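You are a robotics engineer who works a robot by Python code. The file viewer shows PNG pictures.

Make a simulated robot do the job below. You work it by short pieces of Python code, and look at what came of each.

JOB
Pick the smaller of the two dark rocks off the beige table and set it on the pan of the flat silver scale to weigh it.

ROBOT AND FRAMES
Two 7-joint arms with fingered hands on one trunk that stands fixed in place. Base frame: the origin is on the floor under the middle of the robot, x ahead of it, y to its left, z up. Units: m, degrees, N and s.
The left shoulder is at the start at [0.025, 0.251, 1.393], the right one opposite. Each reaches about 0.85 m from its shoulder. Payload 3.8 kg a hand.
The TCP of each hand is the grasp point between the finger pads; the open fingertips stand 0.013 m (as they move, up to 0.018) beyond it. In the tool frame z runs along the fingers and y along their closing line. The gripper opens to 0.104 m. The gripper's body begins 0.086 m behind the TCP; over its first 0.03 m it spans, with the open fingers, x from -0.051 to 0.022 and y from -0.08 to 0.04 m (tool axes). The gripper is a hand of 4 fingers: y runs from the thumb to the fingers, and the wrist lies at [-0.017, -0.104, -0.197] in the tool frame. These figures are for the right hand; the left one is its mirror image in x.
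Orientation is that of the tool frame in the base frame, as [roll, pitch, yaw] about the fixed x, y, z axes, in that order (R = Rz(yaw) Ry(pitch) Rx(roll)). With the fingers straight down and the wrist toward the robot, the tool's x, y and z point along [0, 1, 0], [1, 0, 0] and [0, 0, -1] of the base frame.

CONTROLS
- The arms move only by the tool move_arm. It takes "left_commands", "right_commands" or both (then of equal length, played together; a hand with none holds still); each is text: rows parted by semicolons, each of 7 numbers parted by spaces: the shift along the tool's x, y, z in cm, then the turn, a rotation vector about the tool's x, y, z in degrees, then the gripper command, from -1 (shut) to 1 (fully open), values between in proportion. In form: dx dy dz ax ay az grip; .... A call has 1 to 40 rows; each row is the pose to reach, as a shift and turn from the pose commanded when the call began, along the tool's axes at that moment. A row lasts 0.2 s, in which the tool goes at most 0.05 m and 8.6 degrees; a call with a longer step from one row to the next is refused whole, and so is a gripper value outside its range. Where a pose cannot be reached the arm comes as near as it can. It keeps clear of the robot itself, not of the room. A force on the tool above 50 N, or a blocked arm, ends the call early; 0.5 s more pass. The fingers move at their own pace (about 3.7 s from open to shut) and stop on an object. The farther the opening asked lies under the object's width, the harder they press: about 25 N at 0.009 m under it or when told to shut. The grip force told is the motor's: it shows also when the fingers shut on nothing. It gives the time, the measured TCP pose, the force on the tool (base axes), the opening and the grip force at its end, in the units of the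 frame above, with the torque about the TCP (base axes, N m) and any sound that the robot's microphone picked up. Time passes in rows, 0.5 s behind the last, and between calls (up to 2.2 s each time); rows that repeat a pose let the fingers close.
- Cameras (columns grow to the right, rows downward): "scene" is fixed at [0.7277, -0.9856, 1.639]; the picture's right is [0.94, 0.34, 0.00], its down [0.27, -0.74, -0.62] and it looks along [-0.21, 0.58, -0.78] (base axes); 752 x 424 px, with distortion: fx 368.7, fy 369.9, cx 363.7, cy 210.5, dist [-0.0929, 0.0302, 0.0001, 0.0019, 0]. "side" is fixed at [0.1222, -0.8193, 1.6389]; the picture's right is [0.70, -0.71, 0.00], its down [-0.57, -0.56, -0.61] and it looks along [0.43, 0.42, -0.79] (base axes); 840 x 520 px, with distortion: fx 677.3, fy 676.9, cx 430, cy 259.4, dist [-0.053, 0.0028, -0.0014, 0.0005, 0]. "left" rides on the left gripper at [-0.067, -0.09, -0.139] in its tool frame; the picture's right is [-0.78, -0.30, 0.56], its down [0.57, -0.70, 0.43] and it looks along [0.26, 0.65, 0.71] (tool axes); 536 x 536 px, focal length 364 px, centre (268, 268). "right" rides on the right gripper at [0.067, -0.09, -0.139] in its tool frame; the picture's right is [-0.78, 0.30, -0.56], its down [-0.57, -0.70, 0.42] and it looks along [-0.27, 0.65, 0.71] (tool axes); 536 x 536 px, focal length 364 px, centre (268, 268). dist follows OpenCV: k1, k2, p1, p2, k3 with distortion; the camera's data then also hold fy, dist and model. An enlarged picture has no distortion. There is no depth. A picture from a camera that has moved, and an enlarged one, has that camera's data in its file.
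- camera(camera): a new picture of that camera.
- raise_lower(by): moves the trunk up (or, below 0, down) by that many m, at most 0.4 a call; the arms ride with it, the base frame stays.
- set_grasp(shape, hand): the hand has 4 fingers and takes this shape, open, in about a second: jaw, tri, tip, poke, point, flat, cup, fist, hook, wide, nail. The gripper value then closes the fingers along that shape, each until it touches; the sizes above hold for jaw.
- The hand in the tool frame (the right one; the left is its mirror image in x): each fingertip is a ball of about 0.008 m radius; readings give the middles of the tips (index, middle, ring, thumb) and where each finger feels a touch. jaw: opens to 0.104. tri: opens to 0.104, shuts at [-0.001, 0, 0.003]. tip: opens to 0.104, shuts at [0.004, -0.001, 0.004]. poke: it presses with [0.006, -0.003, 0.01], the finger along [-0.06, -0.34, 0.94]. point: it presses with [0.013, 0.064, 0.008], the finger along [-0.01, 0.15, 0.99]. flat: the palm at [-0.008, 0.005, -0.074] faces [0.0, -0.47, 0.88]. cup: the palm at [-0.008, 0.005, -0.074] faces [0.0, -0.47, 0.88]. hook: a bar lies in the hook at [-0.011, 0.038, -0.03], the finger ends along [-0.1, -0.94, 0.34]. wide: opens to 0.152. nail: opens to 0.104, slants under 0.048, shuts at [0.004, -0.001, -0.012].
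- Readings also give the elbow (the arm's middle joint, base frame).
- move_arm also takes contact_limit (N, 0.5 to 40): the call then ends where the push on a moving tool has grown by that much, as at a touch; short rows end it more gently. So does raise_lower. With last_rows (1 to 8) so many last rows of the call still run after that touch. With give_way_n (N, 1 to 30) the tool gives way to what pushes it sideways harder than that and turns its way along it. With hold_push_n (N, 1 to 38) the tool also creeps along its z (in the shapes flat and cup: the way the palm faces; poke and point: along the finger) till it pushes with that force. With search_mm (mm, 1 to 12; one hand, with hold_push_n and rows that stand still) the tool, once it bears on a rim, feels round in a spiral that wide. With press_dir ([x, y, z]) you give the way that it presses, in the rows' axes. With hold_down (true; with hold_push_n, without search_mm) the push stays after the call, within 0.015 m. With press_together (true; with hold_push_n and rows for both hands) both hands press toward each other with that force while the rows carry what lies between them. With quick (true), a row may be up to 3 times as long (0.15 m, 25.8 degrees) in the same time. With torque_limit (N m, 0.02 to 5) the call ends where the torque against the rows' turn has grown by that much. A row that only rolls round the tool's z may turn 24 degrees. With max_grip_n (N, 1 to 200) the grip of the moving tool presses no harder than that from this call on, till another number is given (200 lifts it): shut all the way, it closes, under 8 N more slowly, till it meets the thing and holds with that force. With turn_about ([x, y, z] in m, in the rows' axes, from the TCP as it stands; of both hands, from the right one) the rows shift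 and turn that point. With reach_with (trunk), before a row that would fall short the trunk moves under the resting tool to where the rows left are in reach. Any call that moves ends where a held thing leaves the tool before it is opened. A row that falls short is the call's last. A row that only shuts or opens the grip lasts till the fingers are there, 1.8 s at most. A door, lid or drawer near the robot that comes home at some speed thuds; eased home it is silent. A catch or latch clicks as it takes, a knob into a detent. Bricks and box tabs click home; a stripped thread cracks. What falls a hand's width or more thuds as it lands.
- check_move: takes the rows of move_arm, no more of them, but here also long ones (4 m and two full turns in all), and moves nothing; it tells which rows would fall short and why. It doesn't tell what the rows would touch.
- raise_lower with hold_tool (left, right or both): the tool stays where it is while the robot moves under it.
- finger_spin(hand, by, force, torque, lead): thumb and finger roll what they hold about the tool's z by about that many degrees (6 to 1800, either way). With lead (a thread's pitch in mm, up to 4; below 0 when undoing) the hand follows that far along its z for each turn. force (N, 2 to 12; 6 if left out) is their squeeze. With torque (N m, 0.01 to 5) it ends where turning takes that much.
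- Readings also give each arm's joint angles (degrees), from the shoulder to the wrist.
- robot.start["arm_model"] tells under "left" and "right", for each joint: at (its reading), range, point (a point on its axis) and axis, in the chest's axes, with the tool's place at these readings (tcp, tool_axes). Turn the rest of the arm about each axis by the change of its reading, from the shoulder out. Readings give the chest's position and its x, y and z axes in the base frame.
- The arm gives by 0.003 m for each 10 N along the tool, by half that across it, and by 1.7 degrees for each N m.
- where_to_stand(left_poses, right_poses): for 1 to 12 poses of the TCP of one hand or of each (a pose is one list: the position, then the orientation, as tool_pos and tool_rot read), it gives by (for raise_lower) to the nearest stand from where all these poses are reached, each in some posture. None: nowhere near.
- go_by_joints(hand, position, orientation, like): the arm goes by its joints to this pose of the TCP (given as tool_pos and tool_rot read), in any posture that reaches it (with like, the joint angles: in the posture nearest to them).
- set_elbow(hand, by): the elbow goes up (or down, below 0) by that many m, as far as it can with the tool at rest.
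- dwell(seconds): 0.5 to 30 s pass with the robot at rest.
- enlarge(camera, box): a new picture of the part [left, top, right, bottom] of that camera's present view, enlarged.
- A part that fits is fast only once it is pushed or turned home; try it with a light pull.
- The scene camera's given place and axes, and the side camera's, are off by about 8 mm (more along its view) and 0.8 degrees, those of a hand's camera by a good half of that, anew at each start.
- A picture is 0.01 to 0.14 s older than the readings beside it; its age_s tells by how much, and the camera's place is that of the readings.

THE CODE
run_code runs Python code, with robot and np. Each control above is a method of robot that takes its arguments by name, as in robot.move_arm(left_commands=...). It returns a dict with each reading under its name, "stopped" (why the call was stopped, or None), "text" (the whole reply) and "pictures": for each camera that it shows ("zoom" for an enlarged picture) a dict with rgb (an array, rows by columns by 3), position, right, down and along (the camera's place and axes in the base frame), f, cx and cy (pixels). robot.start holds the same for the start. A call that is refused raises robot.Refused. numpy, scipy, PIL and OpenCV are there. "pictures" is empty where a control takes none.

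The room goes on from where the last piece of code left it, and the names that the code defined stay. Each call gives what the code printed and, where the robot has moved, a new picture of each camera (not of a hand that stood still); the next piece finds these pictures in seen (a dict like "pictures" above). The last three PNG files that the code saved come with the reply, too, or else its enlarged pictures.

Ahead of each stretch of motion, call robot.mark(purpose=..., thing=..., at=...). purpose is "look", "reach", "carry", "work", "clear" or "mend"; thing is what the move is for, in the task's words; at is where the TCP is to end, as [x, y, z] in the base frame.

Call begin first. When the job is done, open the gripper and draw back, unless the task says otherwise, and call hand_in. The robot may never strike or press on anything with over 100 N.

Request:
begin()

```text
The code runs in /workdir/runs/start0.
clock: 0.0
left_tool_pos: [0.3587, -0.0714, 1.0891]
left_tool_rot: [-179.8, -0.1, 89.9]
left_wrist_force: [-0.1, 0.6, -0.5]
left_moment: [0.01, -0.01, 0.02]
left_width: 0.1036
left_finger_force: 0.1
left_shape: jaw
left_fingertips: [[-0.0124, 0.0595, 0.002], [0.0108, 0.0597, 0.0044], [0.0352, 0.0597, -0.0006], [-0.0001, -0.0602, 0.0015]]
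left_joint angles: [28.2, -7.2, -61.0, 112.8, -13.0, -113.8, 55.2]
left_elbow: [0.1846, 0.1817, 1.1162]
right_tool_pos: [0.3839, -0.4847, 1.0506]
right_tool_rot: [-179.9, -0.1, 90.0]
right_wrist_force: [0.0, 0.1, -0.6]
right_moment: [0.04, 0.02, -0.02]
right_width: 0.1039
right_finger_force: 0.0
right_shape: jaw
right_fingertips: [[0.0118, 0.0586, 0.0036], [-0.0107, 0.0594, 0.0041], [-0.0354, 0.0595, -0.0009], [0.0002, -0.0595, 0.0011]]
right_joint angles: [-29.1, 63.9, 20.7, 115.2, 54.3, -53.6, 17.5]
right_elbow: [-0.0172, -0.5465, 1.264]
trunk travel left (down, up): [-0.543, 0.213]
chest position: [0.0077, -0.0035, 1.3917]
chest axes: [[0.9999, -0.0004, -0.0152], [0.0004, 1.0, 0.0018], [0.0152, -0.0018, 0.9999]]
at 0 s; pictures: scene, right, left, side
```

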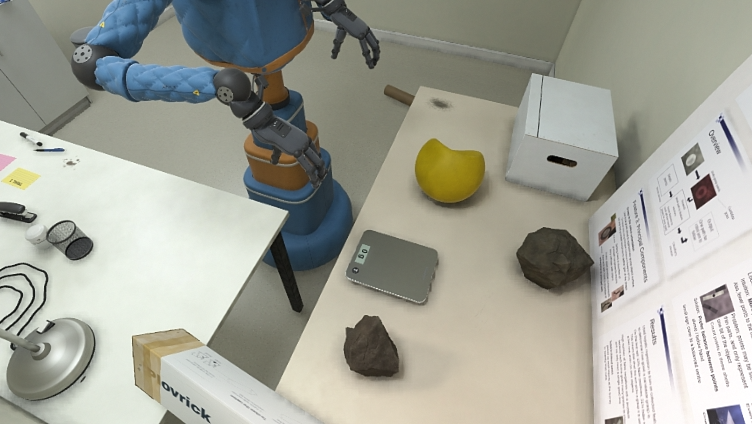

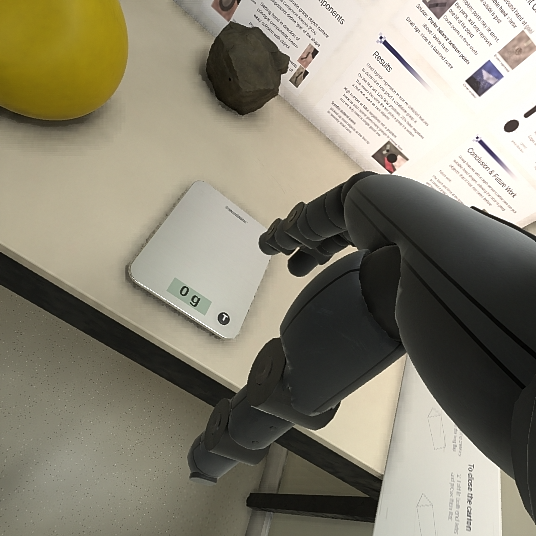

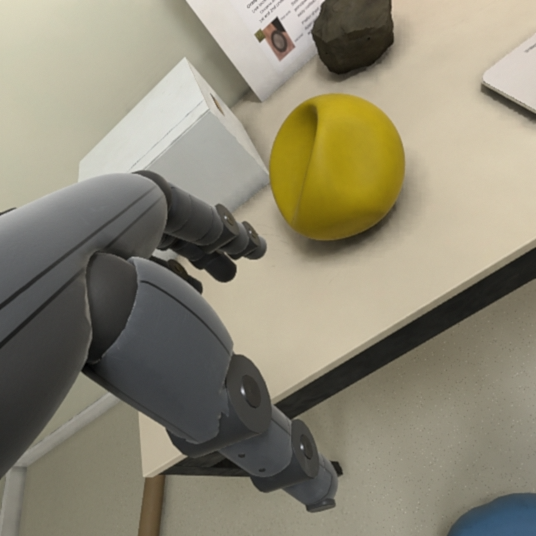

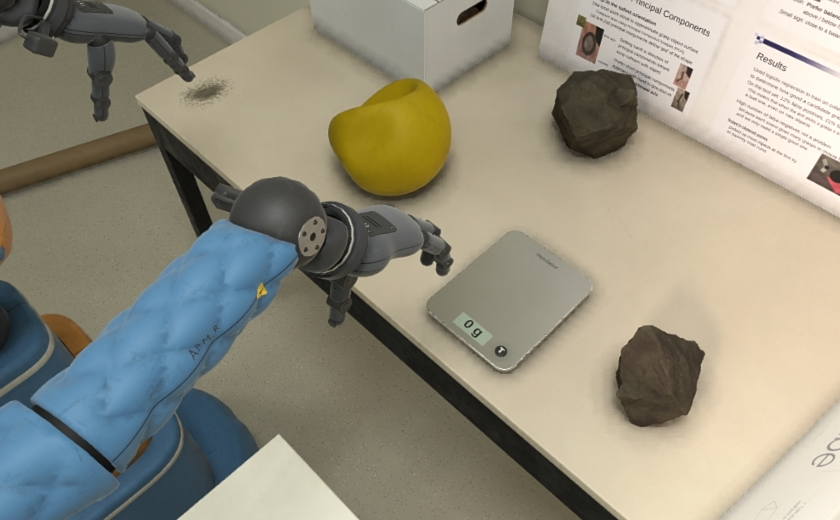

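```python
import cv2, os
from PIL import Image
S=robot.start
print(S.keys())
for k,p in S['pictures'].items():
    print(k,{a:(b if a!='rgb' else b.shape) for a,b in p.items()})
print(S['arm_model'])
Z={}
Z['sc_r1']=robot.enlarge(camera='scene',box=[322,300,422,390])['pictures']['zoom']
Z['si_r1']=robot.enlarge(camera='side',box=[590,305,730,445])['pictures']['zoom']
for k,p in Z.items():
    print(k,{a:(b if a!='rgb' else b.shape) for a,b in p.items()})
```

```text
dict_keys(['stopped', 'text', 'clock', 'left_tool_pos', 'left_tool_rot', 'left_wrist_force', 'left_moment', 'left_width', 'left_finger_force', 'left_shape', 'left_fingertips', 'left_joint angles', 'left_elbow', 'right_tool_pos', 'right_tool_rot', 'right_wrist_force', 'right_moment', 'right_width', 'right_finger_force', 'right_shape', 'right_fingertips', 'right_joint angles', 'right_elbow', 'trunk travel left (down, up)', 'chest position', 'chest axes', 'pictures', 'arm_model'])
scene {'position': array([ 0.7277, -0.9856,  1.639 ]), 'right': array([0.9392, 0.3435, 0.    ]), 'down': array([ 0.2689, -0.7352, -0.6223]), 'along': array([-0.2137,  0.5844, -0.7828]), 'f': 368.7, 'cx': 363.7, 'cy': 210.5, 'fy': 369.9, 'dist': array([-0.0929,  0.0302,  0.0001,  0.0019,  0.    ]), 'model': 'radial', 'age_s': 0.054, 'rgb': (424, 752, 3)}
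right {'position': array([ 0.2942, -0.4162,  1.1884]), 'right': array([ 0.2957, -0.7761,  0.5569]), 'down': array([-0.7017, -0.5722, -0.4247]), 'along': array([ 0.6482, -0.2652, -0.7138]), 'f': 364.2, 'cx': 268.0, 'cy': 268.0, 'age_s': 0.03, 'rgb': (536, 536, 3)}
left {'position': array([ 0.2696, -0.1389,  1.2287]), 'right': array([-0.296 , -0.7762, -0.5568]), 'down': array([-0.7018,  0.5722, -0.4243]), 'along': array([ 0.6479,  0.2652, -0.7141]), 'f': 364.2, 'cx': 268.0, 'cy': 268.0, 'age_s': 0.049, 'rgb': (536, 536, 3)}
side {'position': array([ 0.1222, -0.8193,  1.6389]), 'right': array([ 0.6997, -0.7144,  0.    ]), 'down': array([-0.5677, -0.556 , -0.6071]), 'along': array([ 0.4337,  0.4248, -0.7946]), 'f': 677.3, 'cx': 430.0, 'cy': 259.4, 'fy': 676.9, 'dist': array([-0.053 ,  0.0028, -0.0014,  0.0005,  0.    ]), 'model': 'radial', 'age_s': 0.038, 'rgb': (520, 840, 3)}
{'left': {'at': [28.22, -7.22, -60.97, 112.81, -12.96, -113.83, 55.2], 'range': [[-66.0, 170.0], [-23.0, 147.0], [-147.0, 147.0], [2.0, 144.0], [-164.0, 164.0], [-115.0, 115.0], [-172.0, 172.0]], 'point': [[0.0176, 0.1842, 0.0005], [0.0176, 0.2532, 0.0003], [0.0632, 0.2409, -0.0841], [0.1805, 0.1865, -0.2714], [0.2131, 0.1017, -0.2304], [0.2462, -0.05, -0.1006], [0.28, -0.0501, -0.144]], 'axis': [[0.0, -1.0, 0.0018], [0.8803, 0.0008, 0.4743], [-0.4706, 0.1273, 0.8731], [-0.7987, -0.4821, -0.3602], [-0.1633, 0.7497, -0.6413], [-0.6484, -0.5715, -0.503], [-0.6142, 0.0024, 0.7891]], 'slides': [False, False, False, False, False, False, False], 'tcp': [0.3537, -0.0674, -0.2955], 'tool_axes': [[0.0007, 1.0, -0.0025], [0.9999, -0.0006, 0.0156], [0.0156, -0.0025, -0.9999]]}, 'right': {'at': [-29.12, 63.9, 20.7, 115.18, 54.29, -53.65, 17.47], 'range': [[-66.0, 170.0], [-23.0, 147.0], [-147.0, 147.0], [2.0, 144.0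], [-164.0, 164.0], [-115.0, 115.0], [-172.0, 172.0]], 'point': [[0.0176, -0.1791, 0.0011], [0.0176, -0.2481, 0.0013], [-0.003, -0.335, -0.0358], [-0.0224, -0.5424, -0.1274], [0.0765, -0.5455, -0.1396], [0.2729, -0.4967, -0.1388], [0.3067, -0.4968, -0.1822]], 'axis': [[0.0, -1.0, 0.0018], [-0.8744, 0.0009, 0.4852], [-0.2135, -0.8987, -0.3831], [0.0984, -0.4099, 0.9068], [0.9704, 0.2413, 0.0038], [0.2364, -0.9535, 0.187], [0.6145, -0.0024, -0.7889]], 'slides': [False, False, False, False, False, False, False], 'tcp': [0.3804, -0.4804, -0.3337], 'tool_axes': [[0.0004, 1.0, -0.0027], [0.9999, -0.0004, 0.0159], [0.0159, -0.0027, -0.9999]]}}
sc_r1 {'position': array([ 0.7277, -0.9856,  1.639 ]), 'right': array([0.9392, 0.3435, 0.    ]), 'down': array([ 0.2689, -0.7352, -0.6223]), 'along': array([-0.2137,  0.5844, -0.7828]), 'f': 1662.0, 'cx': 338.5, 'cy': -404.5, 'age_s': 0.054, 'rgb': (421, 752, 3)}
si_r1 {'position': array([ 0.1222, -0.8193,  1.6389]), 'right': array([ 0.6997, -0.7144,  0.    ]), 'down': array([-0.5677, -0.556 , -0.6071]), 'along': array([ 0.4337,  0.4248, -0.7946]), 'f': 2461.6, 'cx': -425.0, 'cy': -166.7, 'age_s': 0.038, 'rgb': (519, 840, 3)}
at 0 s; pictures: 002_zoom.png, 003_zoom.png
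```

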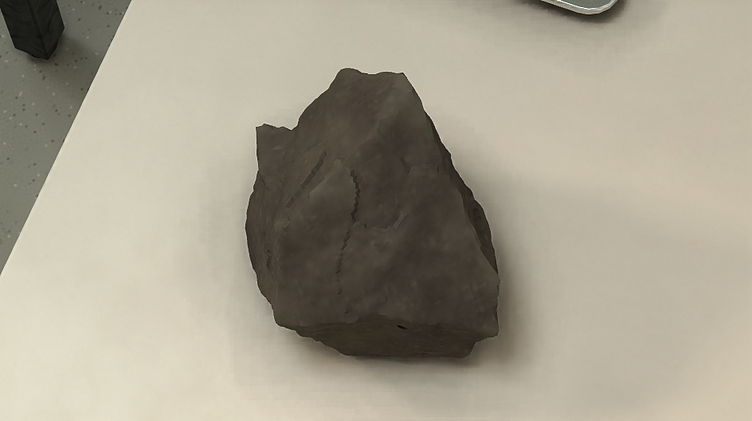

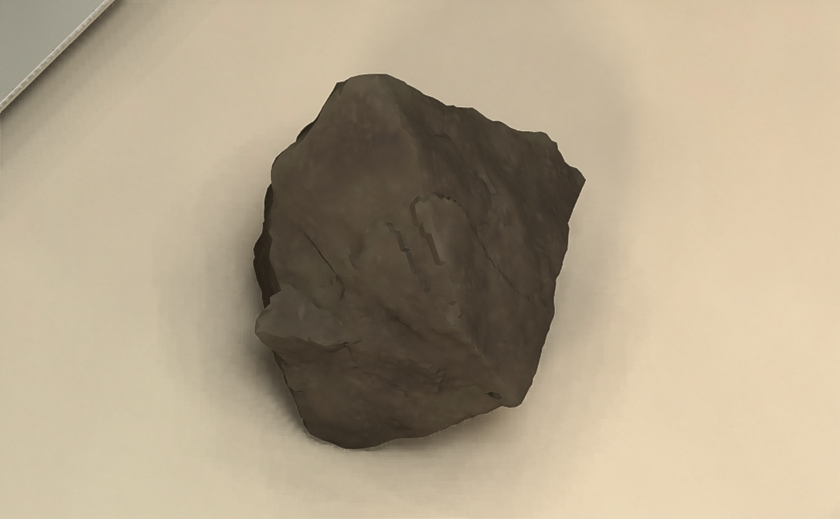

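```python
Z['sc_s']=robot.enlarge(camera='scene',box=[335,222,450,312])['pictures']['zoom']
Z['si_s']=robot.enlarge(camera='side',box=[415,220,605,380])['pictures']['zoom']
Z['r_s']=robot.enlarge(camera='right',box=[110,165,290,345])['pictures']['zoom']
```

```text
at 0 s; pictures: 004_zoom.png, 005_zoom.png, 006_zoom.png
```

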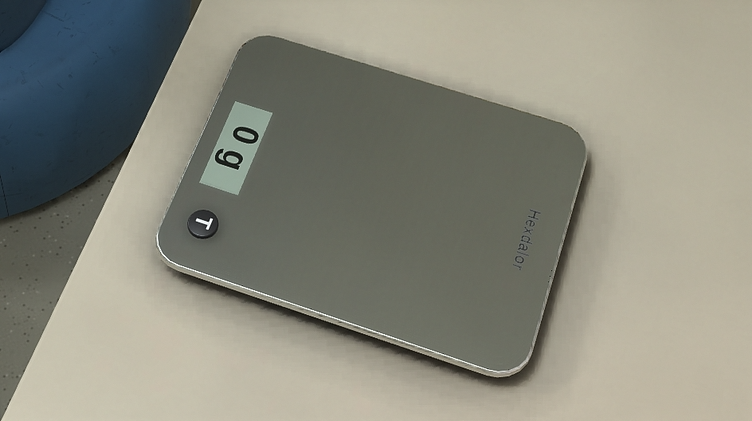

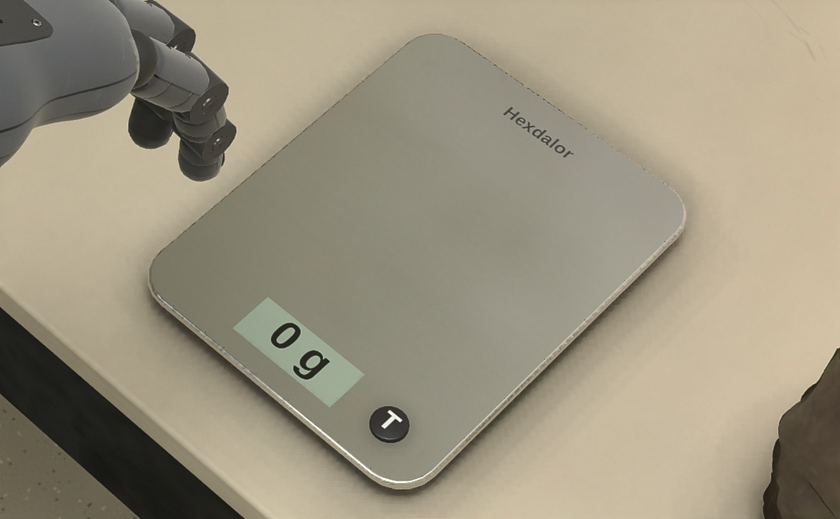

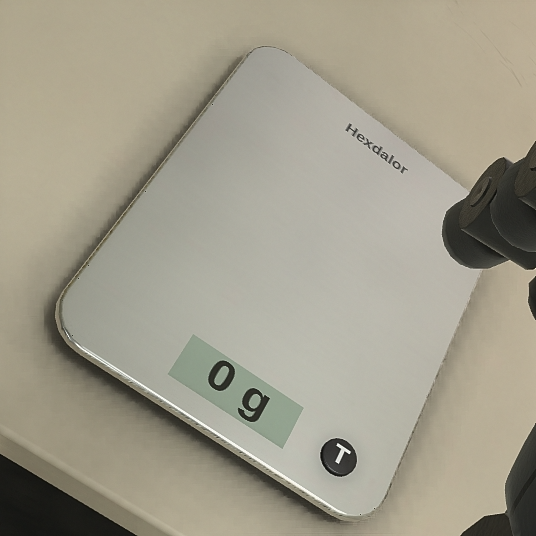

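```python
Z['sc_r2']=robot.enlarge(camera='scene',box=[505,215,605,305])['pictures']['zoom']
Z['si_r2']=robot.enlarge(camera='side',box=[525,45,665,185])['pictures']['zoom']
```

```text
at 0 s; pictures: 007_zoom.png, 008_zoom.png
```

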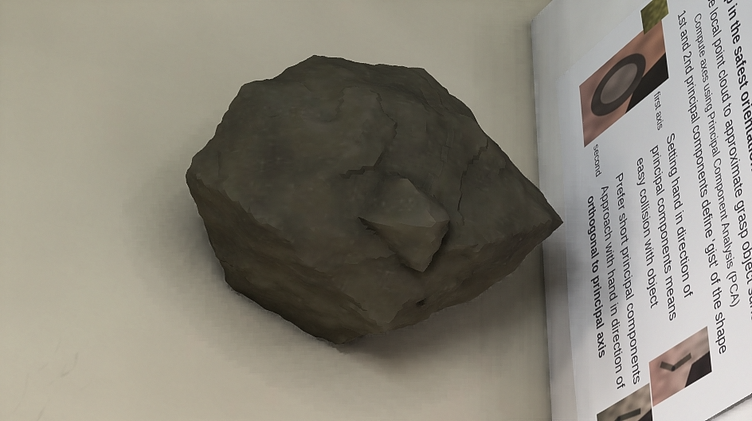

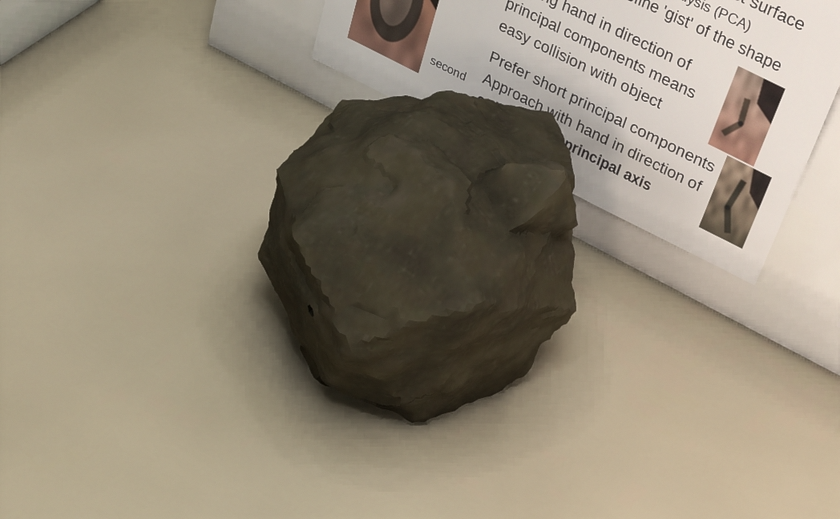

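```python
def ray(p,u,v):
    if p.get('dist') is not None:
        K=np.array([[p['f'],0,p['cx']],[0,p.get('fy',p['f']),p['cy']],[0,0,1]])
        x,y=cv2.undistortPoints(np.array([[[u,v]]],float),K,np.array(p['dist']))[0,0]
    else:
        x=(u-p['cx'])/p['f'];y=(v-p['cy'])/p.get('fy',p['f'])
    d=np.array(p['along'])+x*np.array(p['right'])+y*np.array(p['down'])
    return np.array(p['position']),d/np.linalg.norm(d)
def tri(*obs):
    A=np.zeros((3,3));b=np.zeros(3);R=[]
    for p,u,v in obs:
        o,d=ray(p,u,v);M=np.eye(3)-np.outer(d,d);A+=M;b+=M@o;R.append((o,M))
    X=np.linalg.solve(A,b)
    return X.round(4),[round(float(np.linalg.norm(M@(X-o))),4) for o,M in R]
def onz(p,u,v,z):
    o,d=ray(p,u,v);return (o+d*(z-o[2])/d[2]).round(4)
def proj(p,X):
    X=np.atleast_2d(X)-np.array(p['position'])
    z=X@np.array(p['along']);x=X@np.array(p['right'])/z;y=X@np.array(p['down'])/z
    if p.get('dist') is not None:
        k1,k2,p1,p2,k3=p['dist'];r=x*x+y*y;g=1+k1*r+k2*r*r+k3*r**3
        x,y=x*g+2*p1*x*y+p2*(r+2*x*x),y*g+p1*(r+2*y*y)+2*p2*x*y
    return np.c_[p['f']*x+p['cx'],p.get('fy',p['f'])*y+p['cy']]
P=S['pictures']
a,b,c=Z['sc_s'],Z['si_s'],Z['r_s']
feat={'T':((203,223),(390,423),(339,456)),
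'd1':((234,101),(233,328),(168,373)),
'd2':((272,112),(268,297),(193,335)),
'd3':((239,194),(364,374),(303,407)),
'd4':((199,183),(331,407),(282,448)),
'H':((535,213),(507,112),(349,129)),
'r':((517,268),(570,156),(405,171))}
for k,(x,y,z) in feat.items():
    print(k,tri((a,*x),(b,*y),(c,*z)),tri((a,*x),(b,*y)),tri((a,*x),(c,*z)))
a,b=Z['sc_r1'],Z['si_r1']
f1={'spike':((258,127),(257,330)),'corner':((278,323),(520,404)),'cornerR':((497,333),(585,180)),'crack':((354,173),(422,197)),'top':((402,74),(375,76)),'topL':((346,69),(277,165)),'cen':((372,220),(415,262))}
for k,(x,y) in f1.items(): print(k,tri((a,*x),(b,*y)))
a,b=Z['sc_r2'],Z['si_r2']
f2={'spike':((422,270),(575,225)),'sp2':((362,219),(511,232)),'cen':((365,200),(420,255)),'bot':((342,345),(420,424))}
for k,(x,y) in f2.items(): print(k,tri((a,*x),(b,*y)))
print('tablecorner',tri((P['scene'],420,86),(P['side'],136,97),(P['left'],143,477)))
```

```text
T (array([ 0.5445, -0.5427,  0.7781]), [0.004, 0.0068, 0.0047]) (array([ 0.5425, -0.5484,  0.7866]), [0.004, 0.004]) (array([ 0.5431, -0.539 ,  0.7802]), [0.0021, 0.0021])
d1 (array([ 0.5319, -0.4586,  0.7786]), [0.0032, 0.0062, 0.0044]) (array([ 0.5304, -0.4642,  0.7853]), [0.0036, 0.0036]) (array([ 0.5308, -0.4556,  0.7807]), [0.0018, 0.0018])
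d2 (array([ 0.5556, -0.4585,  0.7782]), [0.0034, 0.0063, 0.0038]) (array([ 0.5542, -0.464 ,  0.7853]), [0.0039, 0.0039]) (array([ 0.5543, -0.4553,  0.78  ]), [0.0011, 0.0011])
d3 (array([ 0.5565, -0.5173,  0.7769]), [0.0037, 0.0066, 0.0042]) (array([ 0.5547, -0.5226,  0.7843]), [0.0041, 0.0041]) (array([ 0.5552, -0.5139,  0.779 ]), [0.0015, 0.0015])
d4 (array([ 0.5327, -0.518 ,  0.7769]), [0.0038, 0.0067, 0.0048]) (array([ 0.5308, -0.5239,  0.7852]), [0.0038, 0.0038]) (array([ 0.5313, -0.5145,  0.779 ]), [0.0022, 0.0022])
H (array([ 0.7199, -0.4693,  0.7762]), [0.0029, 0.0058, 0.0038]) (array([ 0.7171, -0.4753,  0.7844]), [0.003, 0.003]) (array([ 0.7183, -0.4662,  0.7768]), [0.0012, 0.0012])
r (array([ 0.7195, -0.5078,  0.7768]), [0.0036, 0.0069, 0.0046]) (array([ 0.716 , -0.5146,  0.7868]), [0.0036, 0.0036]) (array([ 0.7176, -0.504 ,  0.7776]), [0.0016, 0.0016])
spike (array([ 0.5822, -0.7126,  0.8199]), [0.0045, 0.0045])
corner (array([ 0.6252, -0.7957,  0.8177]), [0.0048, 0.0048])
cornerR (array([ 0.7226, -0.7648,  0.8174]), [0.0049, 0.0049])
crack (array([ 0.6406, -0.7315,  0.8649]), [0.0032, 0.0032])
top (array([ 0.6491, -0.6946,  0.8988]), [0.0056, 0.0056])
topL (array([ 0.6189, -0.685 ,  0.8604]), [0.0046, 0.0046])
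cen (array([ 0.6501, -0.7363,  0.8145]), [0.0062, 0.0062])
spike (array([ 1.0378, -0.4282,  0.8699]), [0.0017, 0.0017])
sp2 (array([ 1.0047, -0.4126,  0.8768]), [0.0021, 0.0021])
cen (array([ 1.0259, -0.358 ,  0.8197]), [0.0038, 0.0038])
bot (array([ 1.0697, -0.3611,  0.6739]), [0.0033, 0.0033])
tablecorner (array([0.4815, 0.3815, 0.758 ]), [0.002, 0.0069, 0.0051])
at 0 s; pictures: none, as the robot has not moved
```

```python
Z['sc_r1b']=robot.enlarge(camera='scene',box=[335,310,410,382])['pictures']['zoom']
Z['si_r1b']=robot.enlarge(camera='side',box=[605,320,715,432])['pictures']['zoom']
def enh(p,name,g=0.6,s=1.5,crop=None):
    im=p['rgb'].astype(float)/255
    im=np.clip((im-0.05)/0.42,0,1)**0.9
    im=(im*255).astype(np.uint8)
    im=cv2.resize(im,None,fx=s,fy=s,interpolation=cv2.INTER_CUBIC)
    Image.fromarray(im).save(name)
enh(Z['sc_r1b'],'a.png',s=2);enh(Z['si_r1b'],'b.png',s=2)
for k in ['sc_r1b','si_r1b']:
    print(k,{a:(b if a!='rgb' else b.shape) for a,b in Z[k].items()})
```

```text
sc_r1b {'position': array([ 0.7277, -0.9856,  1.639 ]), 'right': array([0.9392, 0.3435, 0.    ]), 'down': array([ 0.2689, -0.7352, -0.6223]), 'along': array([-0.2137,  0.5844, -0.7828]), 'f': 2080.3, 'cx': 326.2, 'cy': -563.4, 'age_s': 0.054, 'rgb': (421, 752, 3)}
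si_r1b {'position': array([ 0.1222, -0.8193,  1.6389]), 'right': array([ 0.6997, -0.7144,  0.    ]), 'down': array([-0.5677, -0.556 , -0.6071]), 'along': array([ 0.4337,  0.4248, -0.7946]), 'f': 3076.1, 'cx': -634.7, 'cy': -276.8, 'age_s': 0.038, 'rgb': (519, 840, 3)}
at 0 s; pictures: a.png, b.png
```

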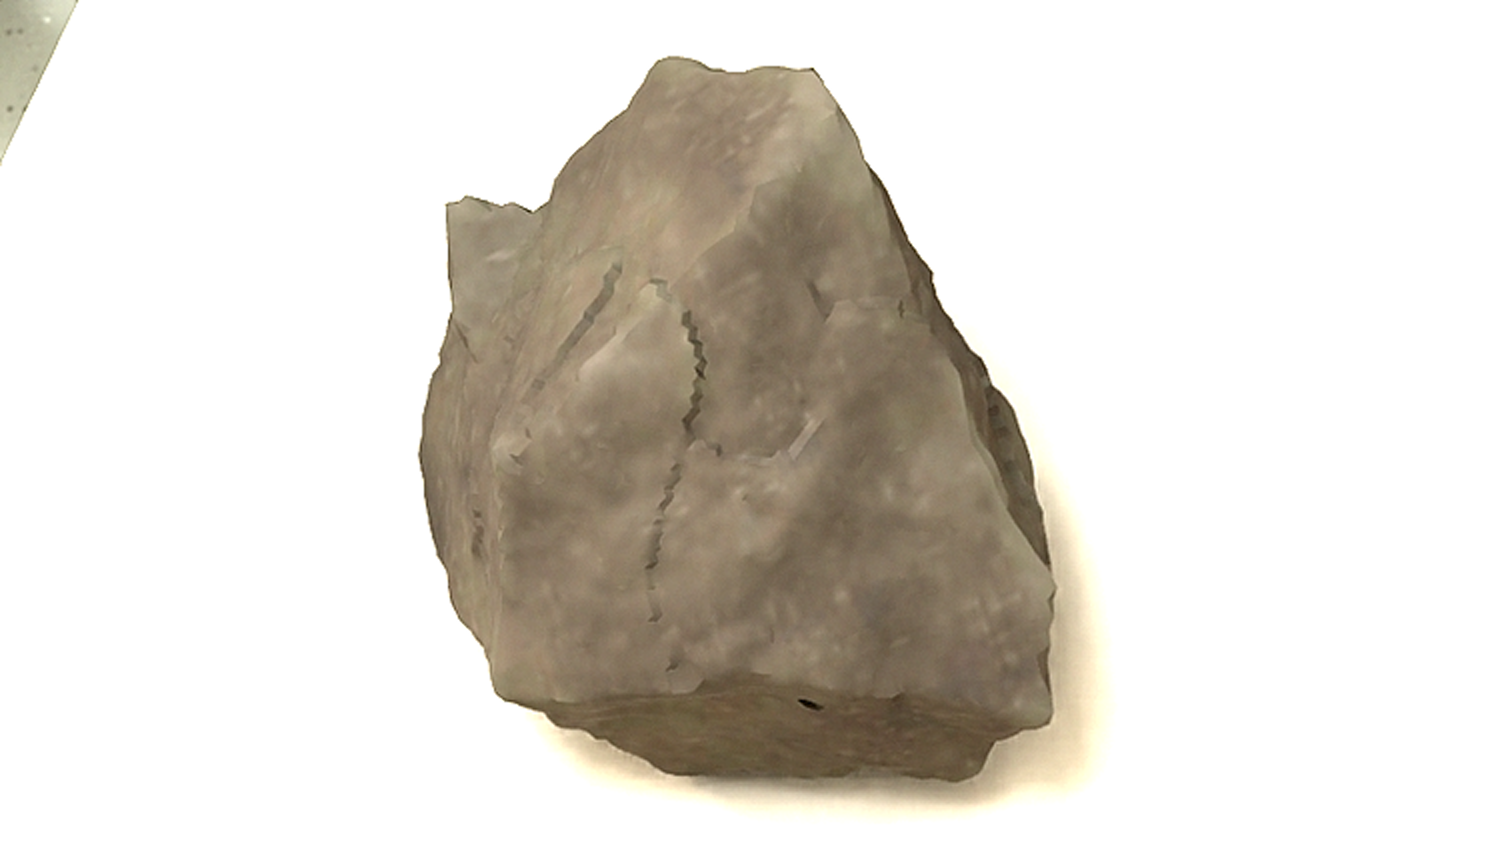

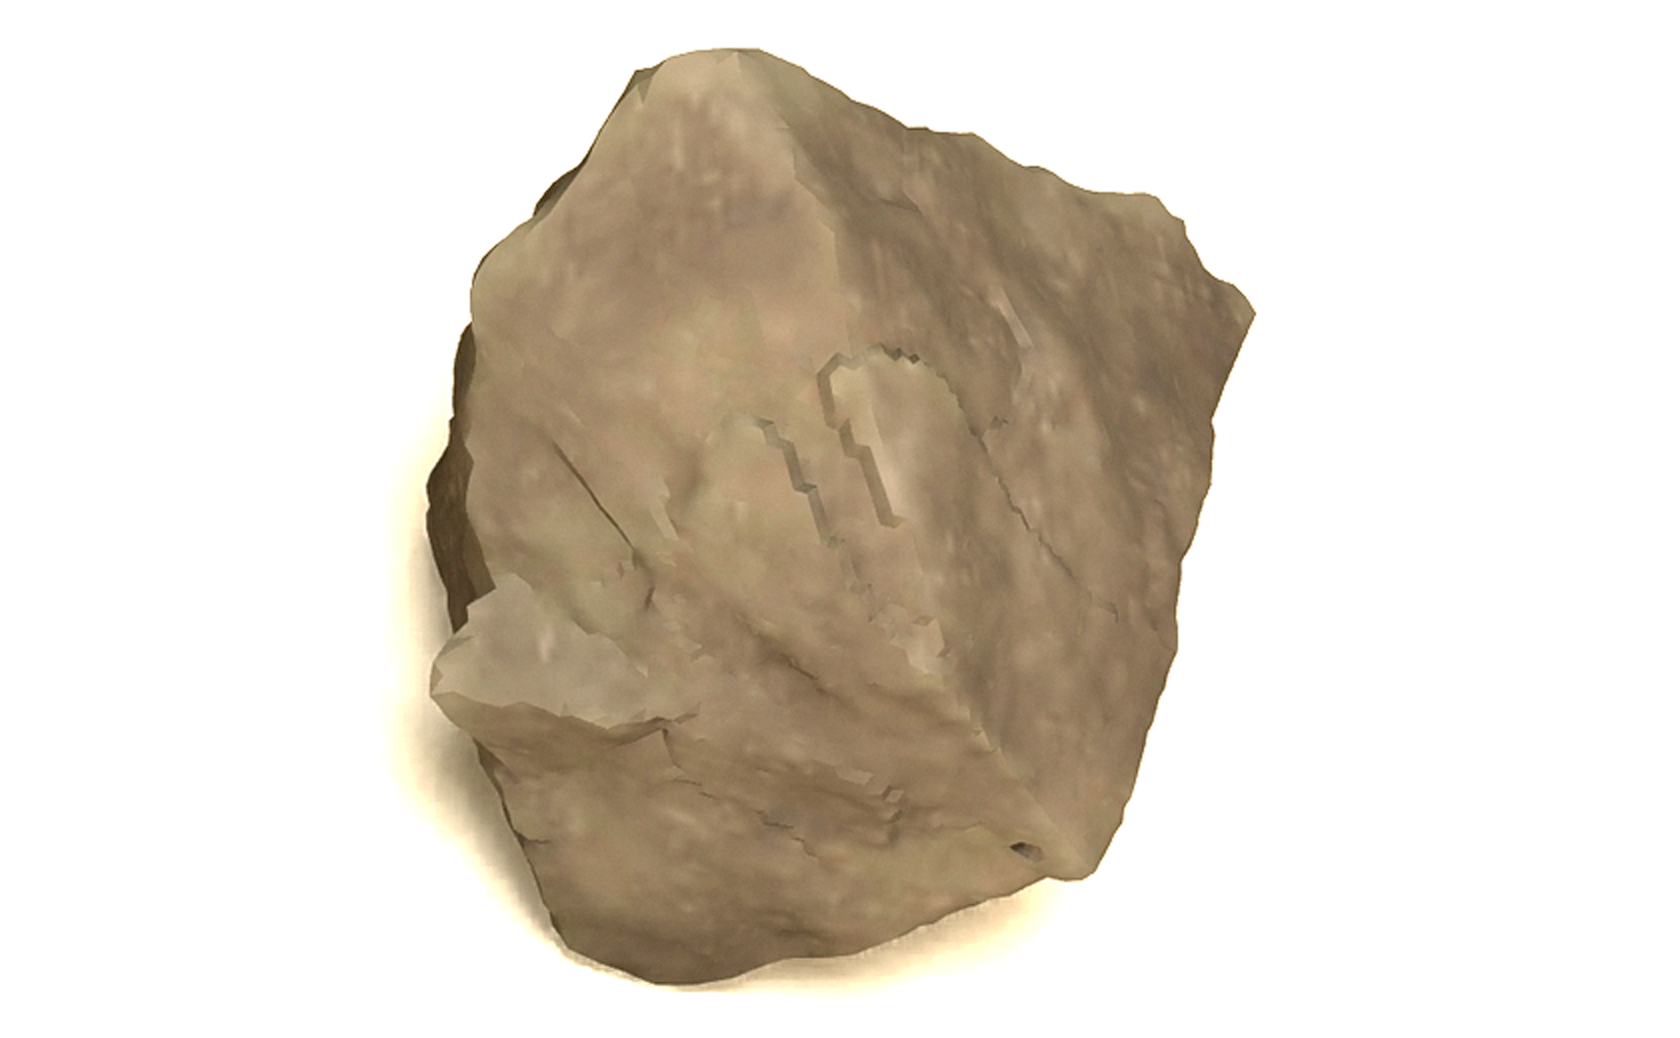

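```python
Z['sc_h']=robot.enlarge(camera='scene',box=[255,115,345,200])['pictures']['zoom']
Z['si_h']=robot.enlarge(camera='side',box=[310,205,470,340])['pictures']['zoom']
Z['si_hl']=robot.enlarge(camera='side',box=[70,20,220,135])['pictures']['zoom']
```

```text
at 0 s; pictures: 011_zoom.png, 012_zoom.png, 013_zoom.png
```

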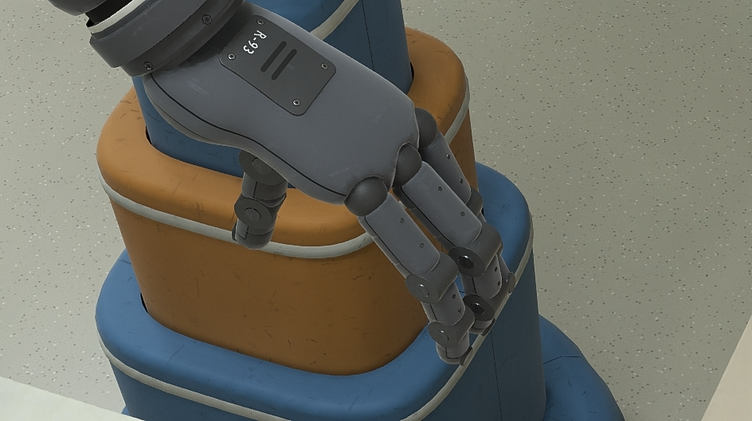

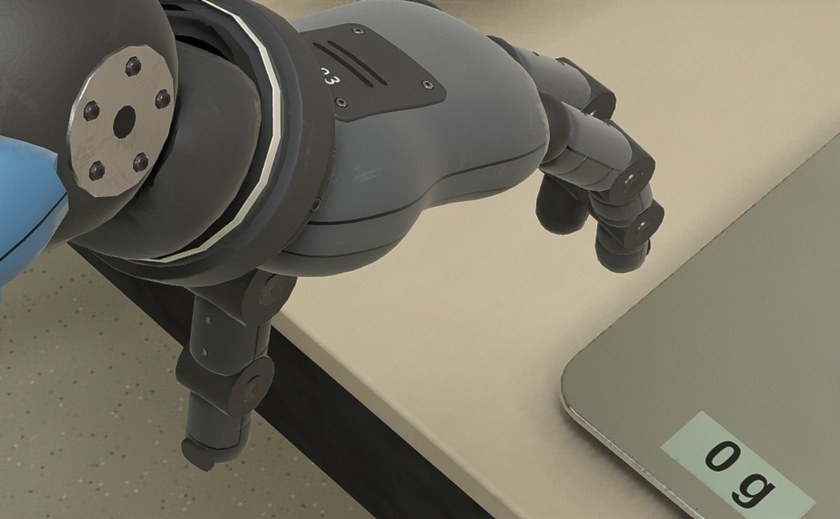

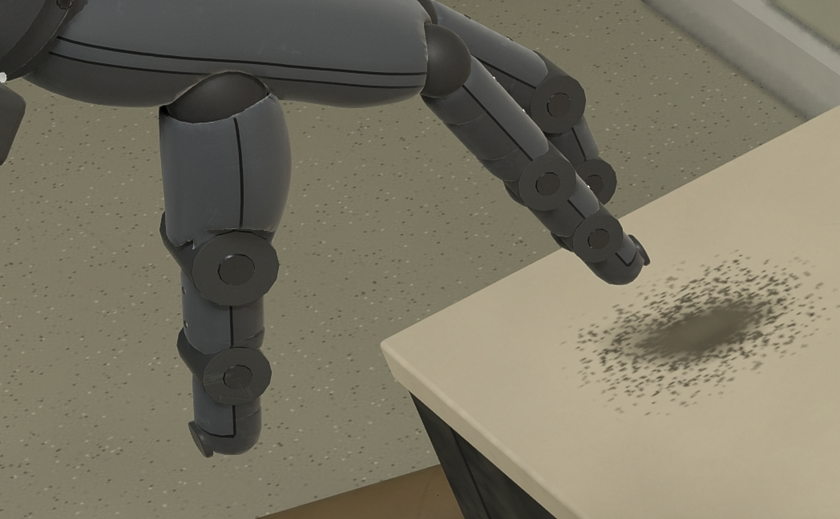

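```python
Z['sc_hl']=robot.enlarge(camera='scene',box=[310,5,400,80])['pictures']['zoom']
Z['sc_p']=robot.enlarge(camera='scene',box=[570,170,752,400])['pictures']['zoom']
Z['si_p']=robot.enlarge(camera='side',box=[530,0,840,220])['pictures']['zoom']
```

```text
at 0 s; pictures: 014_zoom.png, 015_zoom.png, 016_zoom.png
```

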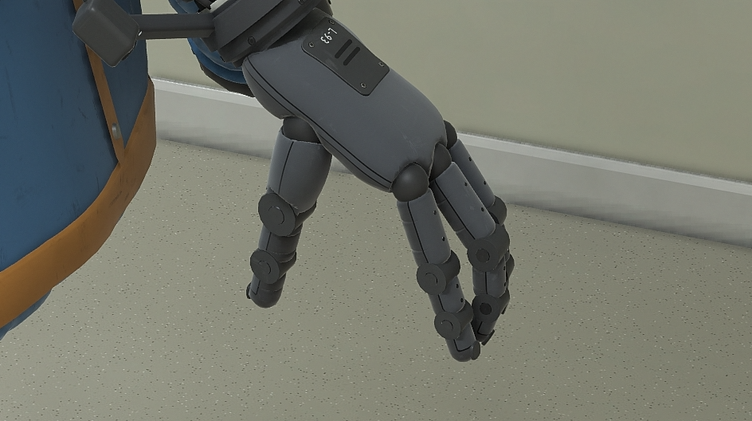

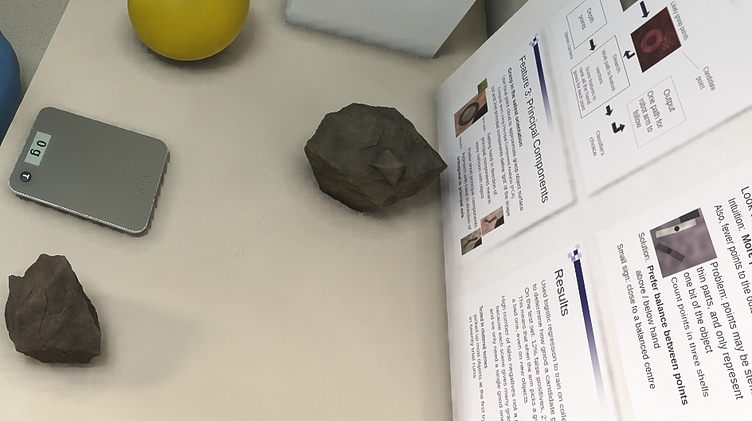

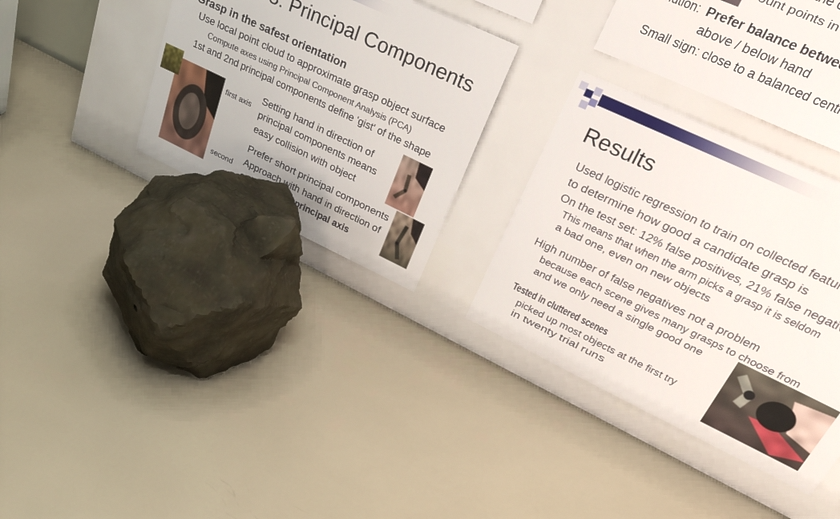

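```python
Z['r_p']=robot.enlarge(camera='right',box=[200,0,440,240])['pictures']['zoom']
Z['sc_c']=robot.enlarge(camera='scene',box=[110,280,410,424])['pictures']['zoom']
Z['si_c']=robot.enlarge(camera='side',box=[600,340,840,520])['pictures']['zoom']
```

```text
at 0 s; pictures: 017_zoom.png, 018_zoom.png, 019_zoom.png
```

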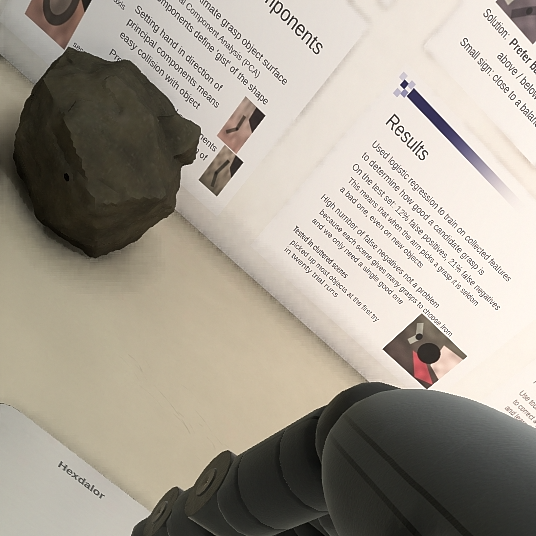

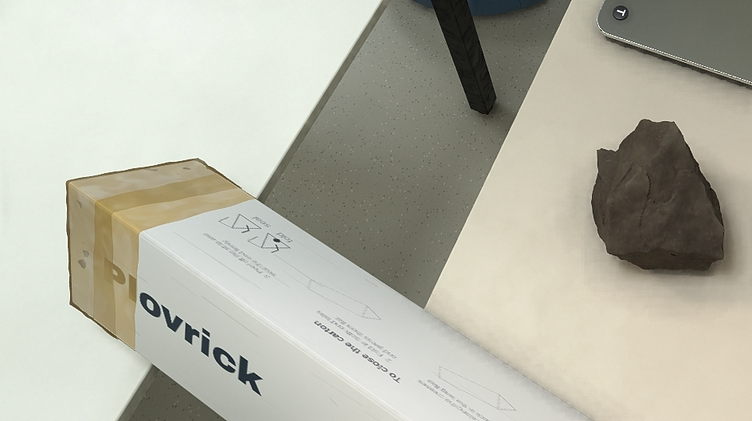

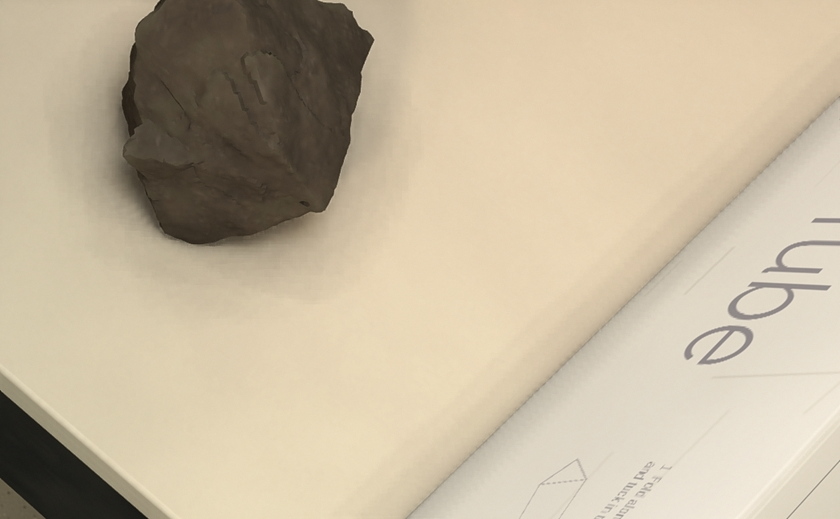

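```python
from scipy.spatial.transform import Rotation as Rot
from scipy.optimize import least_squares
def RM(rpy): return Rot.from_euler('xyz',rpy,degrees=True).as_matrix()
def tips(r,h): return np.array(r[h+'_tool_pos'])+np.array(r[h+'_fingertips'])@RM(r[h+'_tool_rot']).T
tr,tl=tips(S,'right'),tips(S,'left')
for k,t in [('sc_h',tr),('si_h',tr),('sc_hl',tl),('si_hl',tl)]: print(k,proj(Z[k],t).round(0).tolist())
print(proj(P['right'],tr).round(0).tolist(),proj(P['left'],tl).round(0).tolist())
for k in P: Z[{'scene':'sc_0','side':'si_0','right':'r_0','left':'l_0'}[k]]=P[k]
known=[('sc_h',tr[3],(254,230)),('sc_h',tr[2],(454,348)),('si_h',tr[3],(218,436)),('si_h',tr[2],(621,248)),('si_h',tr[0],(561,210)),
('si_hl',tl[3],(228,424)),('si_hl',tl[0],(617,258)),('sc_hl',tl[3],(265,292)),('sc_hl',tl[0],(463,346)),('r_0',tr[3],(209,459)),('r_0',tr[0],(270,243)),('l_0',tl[3],(316,487)),('l_0',tl[0],(255,248))]
tracks=[[('sc_s',x),('si_s',y),('r_s',z)] for x,y,z in feat.values()]
tracks+=[[('sc_p',(577,253)),('si_p',(592,95)),('r_p',(405,86))],
[('sc_p',(562,275)),('si_p',(592,138)),('r_p',(393,122))],
[('si_p',(776,416)),('r_p',(428,353))],
[('sc_p',(545,198)),('si_p',(468,87)),('r_p',(318,47))],
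[('sc_p',(462,255)),('si_p',(408,268)),('r_p',(216,196))],
[('sc_h',(296,102)),('si_h',(428,85))],[('sc_h',(324,66)),('si_h',(358,31))],[('sc_h',(231,56)),('si_h',(341,103))],
[('sc_0',(420,86)),('si_hl',(381,344)),('l_0',(143,477))],
[('sc_r1b',(655/2,620/2)),('si_r1b',(1113/2,610/2))],
[('sc_r1b',(718/2,450/2)),('si_r1b',(1002/2,422/2))],
[('sc_r1b',(580/2,378/2)),('si_r1b',(897/2,523/2))],
]
cams=['sc','si','r','l']
def adj(p,x):
    q=dict(p);R=Rot.from_rotvec(x[3:]).as_matrix()
    q['position']=np.array(p['position'])+x[:3]
    for a in['right','down','along']: q[a]=R@np.array(p[a])
    return q
def C(k,x=None):
    x=XC if x is None else x
    i=cams.index(k.split('_')[0]);return adj(Z[k],x[6*i:6*i+6])
X0=np.concatenate([tri(*[(Z[k],*uv) for k,uv in t])[0] for t in tracks])
def res(x):
    r=[]
    for i,c in enumerate(cams):
        s=1 if i<2 else .6
        r+=list(x[6*i:6*i+3]/(0.006*s))+list(x[6*i+3:6*i+6]/np.radians(.55*s))
    for k,X,uv in known:
        p=C(k,x);d=np.linalg.norm(X-p['position']);r+=list((proj(p,X)[0]-uv)/p['f']*d/0.0012)
    for j,t in enumerate(tracks):
        X=x[24+3*j:27+3*j]
        for k,uv in t:
            p=C(k,x);r+=list((proj(p,X)[0]-uv)/1.5)
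    return np.array(r)
o=least_squares(res,np.r_[np.zeros(24),X0],loss='soft_l1')
XC=o.x[:24]
print(XC.reshape(4,6).round(4));print(o.fun.round(1));print(o.x[24:].reshape(-1,3).round(4))
```

```text
sc_h [[491.0, 286.0], [472.0, 321.0], [448.0, 351.0], [249.0, 236.0]]
si_h [[494.0, 157.0], [551.0, 200.0], [613.0, 237.0], [211.0, 420.0]]
sc_hl [[461.0, 351.0], [476.0, 333.0], [491.0, 301.0], [261.0, 296.0]]
si_hl [[614.0, 253.0], [574.0, 226.0], [525.0, 177.0], [225.0, 421.0]]
[[284.0, 248.0], [312.0, 270.0], [347.0, 289.0], [227.0, 473.0]] [[255.0, 246.0], [228.0, 270.0], [193.0, 290.0], [314.0, 475.0]]
[[-0.0025 -0.001   0.0026 -0.0024 -0.0042  0.0011]
 [ 0.0032  0.0052 -0.0032  0.001   0.0002  0.0019]
 [-0.0027 -0.0061  0.0057 -0.001  -0.0001 -0.0018]
 [ 0.004   0.0011 -0.0019 -0.0067  0.0011  0.0009]]
[ -0.4  -0.2   0.4  -0.3  -0.4   0.1   0.5   0.9  -0.5   0.1   0.    0.2
  -0.8  -1.7   1.6  -0.2  -0.   -0.3   1.1   0.3  -0.5  -1.2   0.2   0.2
  -0.6   0.7  -0.8  -0.1  -0.2  -0.5   0.4   0.2 -14.1 -10.1  -0.4   0.9
   0.4   0.1  -0.3  -0.1   0.9   0.4   0.2  -0.3   0.4   0.   -0.1  -0.3
  -0.2   0.2   0.2   0.2  -0.3  -0.2   0.2   0.3   0.2  -0.2   0.3  -0.3
  -0.1   0.6  -0.5   0.3   0.    0.1  -0.1  -0.5  -0.5   0.2   0.2  -0.3
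  -0.3  -0.    0.5  -0.   -0.3  -0.1   0.2   0.4  -0.3  -0.4   1.1   0.6
  -0.5  -0.6   0.1   0.1  -0.1   0.    0.1  -0.    0.3   0.3  -0.5   0.3
   0.4  -0.2  -0.2  -0.4   0.6  -0.1  -0.5   0.    0.    0.1   0.   -0.2
  -0.2   0.2  -0.1  -0.7  -0.    0.5   0.7   0.   -0.7   0.5   0.7  -0.2
   0.   -0.    0.    0.    0.1  -0.3   0.1   0.2   0.   -0.    0.    0.
   0.3   0.1  -0.1  -0.1   0.7   0.1   0.7  -1.2   0.4   0.8  -0.1   0.2
  -0.1  -0.1  -0.4   0.5  -0.2  -0.4]
[[ 0.5433 -0.5455  0.7838]
 [ 0.5309 -0.4616  0.7834]
 [ 0.5544 -0.4616  0.7831]
 [ 0.5551 -0.5203  0.7825]
 [ 0.5316 -0.5209  0.7822]
 [ 0.718  -0.4722  0.7816]
 [ 0.7174 -0.5106  0.7824]
 [ 1.1775 -0.5339  0.9903]
 [ 1.1771 -0.5473  0.9623]
 [ 1.1688 -0.7494  0.8323]
 [ 1.171  -0.4511  0.962 ]
 [ 1.158  -0.4617  0.8041]
 [ 0.3835 -0.5115  1.166 ]
 [ 0.3835 -0.4871  1.1658]
 [ 0.3574 -0.5113  1.1816]
 [ 0.4822  0.3797  0.7569]
 [ 0.6511 -0.7749  0.8347]
 [ 0.6533 -0.7484  0.8542]
 [ 0.6253 -0.7469  0.8601]]
at 0 s; pictures: none, as the robot has not moved
```

```python
known[4]=('si_h',tr[1],(561,210))
o=least_squares(res,o.x,loss='soft_l1');XC=o.x[:24]
print(XC.reshape(4,6).round(4));print(o.x[24:].reshape(-1,3).round(4))
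from scipy import ndimage as ndi
A,B=C('sc_r1b'),C('si_r1b')
def rockmask(p,seed,thr=115):
    g=p['rgb'].astype(float).mean(2);m=g<thr
    m=ndi.binary_opening(m,iterations=1)
    l,n=ndi.label(m);return ndi.binary_fill_holes(l==l[seed[1],seed[0]])
mA,mB=rockmask(A,(370,210),105),rockmask(B,(415,260),100)
def feat_im(p,s1,s2):
    g=np.log(p['rgb'].astype(np.float32)+5)
    return cv2.GaussianBlur(g,(0,0),s1)-cv2.GaussianBlur(g,(0,0),s2)
def dense(A,B,mA,mB,fA,fB,step=10,half=0.006,zr=(0.755,0.92)):
    ns=[]
    for el in [90,70,50,30,10,-10]:
        for az in np.arange(0,360,360 if el==90 else 45 if el==70 else 22.5):
            ns.append([np.cos(np.radians(el))*np.cos(np.radians(az)),np.cos(np.radians(el))*np.sin(np.radians(az)),np.sin(np.radians(el))])
    ns=np.array(ns);c=np.array([.65,-.735,.82])
    va=A['position']-c;va/=np.linalg.norm(va);vb=B['position']-c;vb/=np.linalg.norm(vb)
    ns=ns[(ns@va>.2)&(ns@vb>.2)]
    ys,xs=np.nonzero(mB);x0,x1,y0,y1=xs.min(),xs.max(),ys.min(),ys.max()
    U,V=np.meshgrid(np.arange(x0,x1,2),np.arange(y0,y1,2))
    D=B['along']+((U-B['cx'])/B['f'])[...,None]*B['right']+((V-B['cy'])/B['f'])[...,None]*B['down']
    ref=fB[V,U];w0=ndi.binary_erosion(mB,iterations=4)[V,U].astype(np.float32)
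    mAe=ndi.binary_erosion(mA,iterations=3).astype(np.float32)
    sg=half*B['f']/np.linalg.norm(B['position']-c)/2/1.5
    G=lambda x:cv2.GaussianBlur(x,(0,0),sg)
    best=np.full(U.shape,-1.);bX=np.zeros(U.shape+(3,));bn=np.zeros(U.shape+(3,))
    for n in ns:
        Dn=D@n
        for d in np.arange(-0.01,0.085,0.0007):
            t=((c-B['position'])@n+d)/Dn
            X=B['position']+D*t[...,None]
            uv=proj(A,X.reshape(-1,3)).reshape(U.shape+(2,)).astype(np.float32)
            s=cv2.remap(fA,uv[...,0],uv[...,1],cv2.INTER_LINEAR);w=cv2.remap(mAe,uv[...,0],uv[...,1],cv2.INTER_LINEAR)*w0
            ncc=G((s*ref).sum(2)*w)/np.sqrt(G((s*s).sum(2)*w)*G((ref*ref).sum(2)*w)+1e-12)*np.clip(G(w)/0.8,0,1)*w
            u=ncc>best;best[u]=ncc[u];bX[u]=X[u];bn[u]=n
    return best,bX,bn,U,V
def fm(p,m,s1,s2):
    g=np.log(p['rgb'].astype(np.float32)+5);w=ndi.binary_erosion(m,iterations=2).astype(np.float32)[...,None]
    G=lambda x,s:cv2.GaussianBlur(x,(0,0),s).reshape(x.shape)
    return ((G(g*w,s1)/(G(w,s1)+1e-6)-G(g*w,s2)/(G(w,s2)+1e-6))*w).astype(np.float32)
import time;t0=time.time()
best,bX,bn,U,V=dense(A,B,mA,mB,fm(A,mA,1,7),fm(B,mB,1.2,8.5))
print(time.time()-t0,(best>.7).mean())
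def topview(pts,name,extra=None):
    im=np.full((900,900,3),255,np.uint8)
    f=lambda x,y:(int((-0.645-y)*5000),int((0.745-x)*5000))
    for x in np.arange(.57,.745,.01):
        cv2.line(im,f(x,-.645),f(x,-.825),(220,220,220),1);cv2.putText(im,'%.2f'%x,f(x,-.645),0,.4,(0,0,0))
    for y in np.arange(-.82,-.645,.01):
        cv2.line(im,f(.565,y),f(.745,y),(220,220,220),1);cv2.putText(im,'%.2f'%y,f(.742,y),0,.4,(0,0,0))
    col=cv2.applyColorMap(np.clip((pts[:,2]-.755)/.15*255,0,255).astype(np.uint8)[:,None],cv2.COLORMAP_TURBO)[:,0,::-1]
    for i in np.argsort(pts[:,2]): cv2.circle(im,f(*pts[i,:2]),2,tuple(int(v) for v in col[i]),-1)
    for j,z in enumerate(np.arange(.76,.905,.01)):
        cc=cv2.applyColorMap(np.uint8([[(z-.755)/.15*255]]),cv2.COLORMAP_TURBO)[0,0,::-1]
        cv2.putText(im,'%.2f'%z,(850,880-20*j),0,.5,tuple(int(v) for v in cc),2)
    if extra: extra(im,f)
    Image.fromarray(im).save(name)
pts=bX[best>.75]
topview(pts,'top.png')
zz=cv2.applyColorMap(np.clip((bX[...,2]-.755)/.15*255,0,255).astype(np.uint8),cv2.COLORMAP_TURBO)[...,::-1]*(best>.7)[...,None]
Image.fromarray(cv2.resize(zz.astype(np.uint8),None,fx=3,fy=3)).save('z.png')
```

```text
[[-0.0026 -0.0018  0.0026 -0.0021 -0.0042  0.0008]
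 [ 0.0032  0.0045 -0.003   0.0013  0.0005  0.0018]
 [-0.0027 -0.0061  0.0057 -0.0014  0.0003 -0.0021]
 [ 0.004   0.001  -0.0019 -0.0064  0.0011  0.0009]]
[[ 0.5432 -0.5458  0.7835]
 [ 0.5309 -0.4619  0.7831]
 [ 0.5544 -0.4618  0.7828]
 [ 0.5551 -0.5205  0.7821]
 [ 0.5316 -0.5211  0.7819]
 [ 0.718  -0.4725  0.7812]
 [ 0.7175 -0.5109  0.7821]
 [ 1.178  -0.5343  0.9899]
 [ 1.1775 -0.5477  0.9618]
 [ 1.1689 -0.7498  0.832 ]
 [ 1.1715 -0.4514  0.9615]
 [ 1.1584 -0.462   0.8036]
 [ 0.3835 -0.5119  1.1659]
 [ 0.3835 -0.4875  1.1657]
 [ 0.3574 -0.5117  1.1816]
 [ 0.4823  0.3802  0.7567]
 [ 0.6511 -0.7753  0.8344]
 [ 0.6533 -0.7489  0.8539]
 [ 0.6252 -0.7474  0.8599]]
31.98052668571472 0.2890479279863758
at 0 s; pictures: top.png, z.png
```

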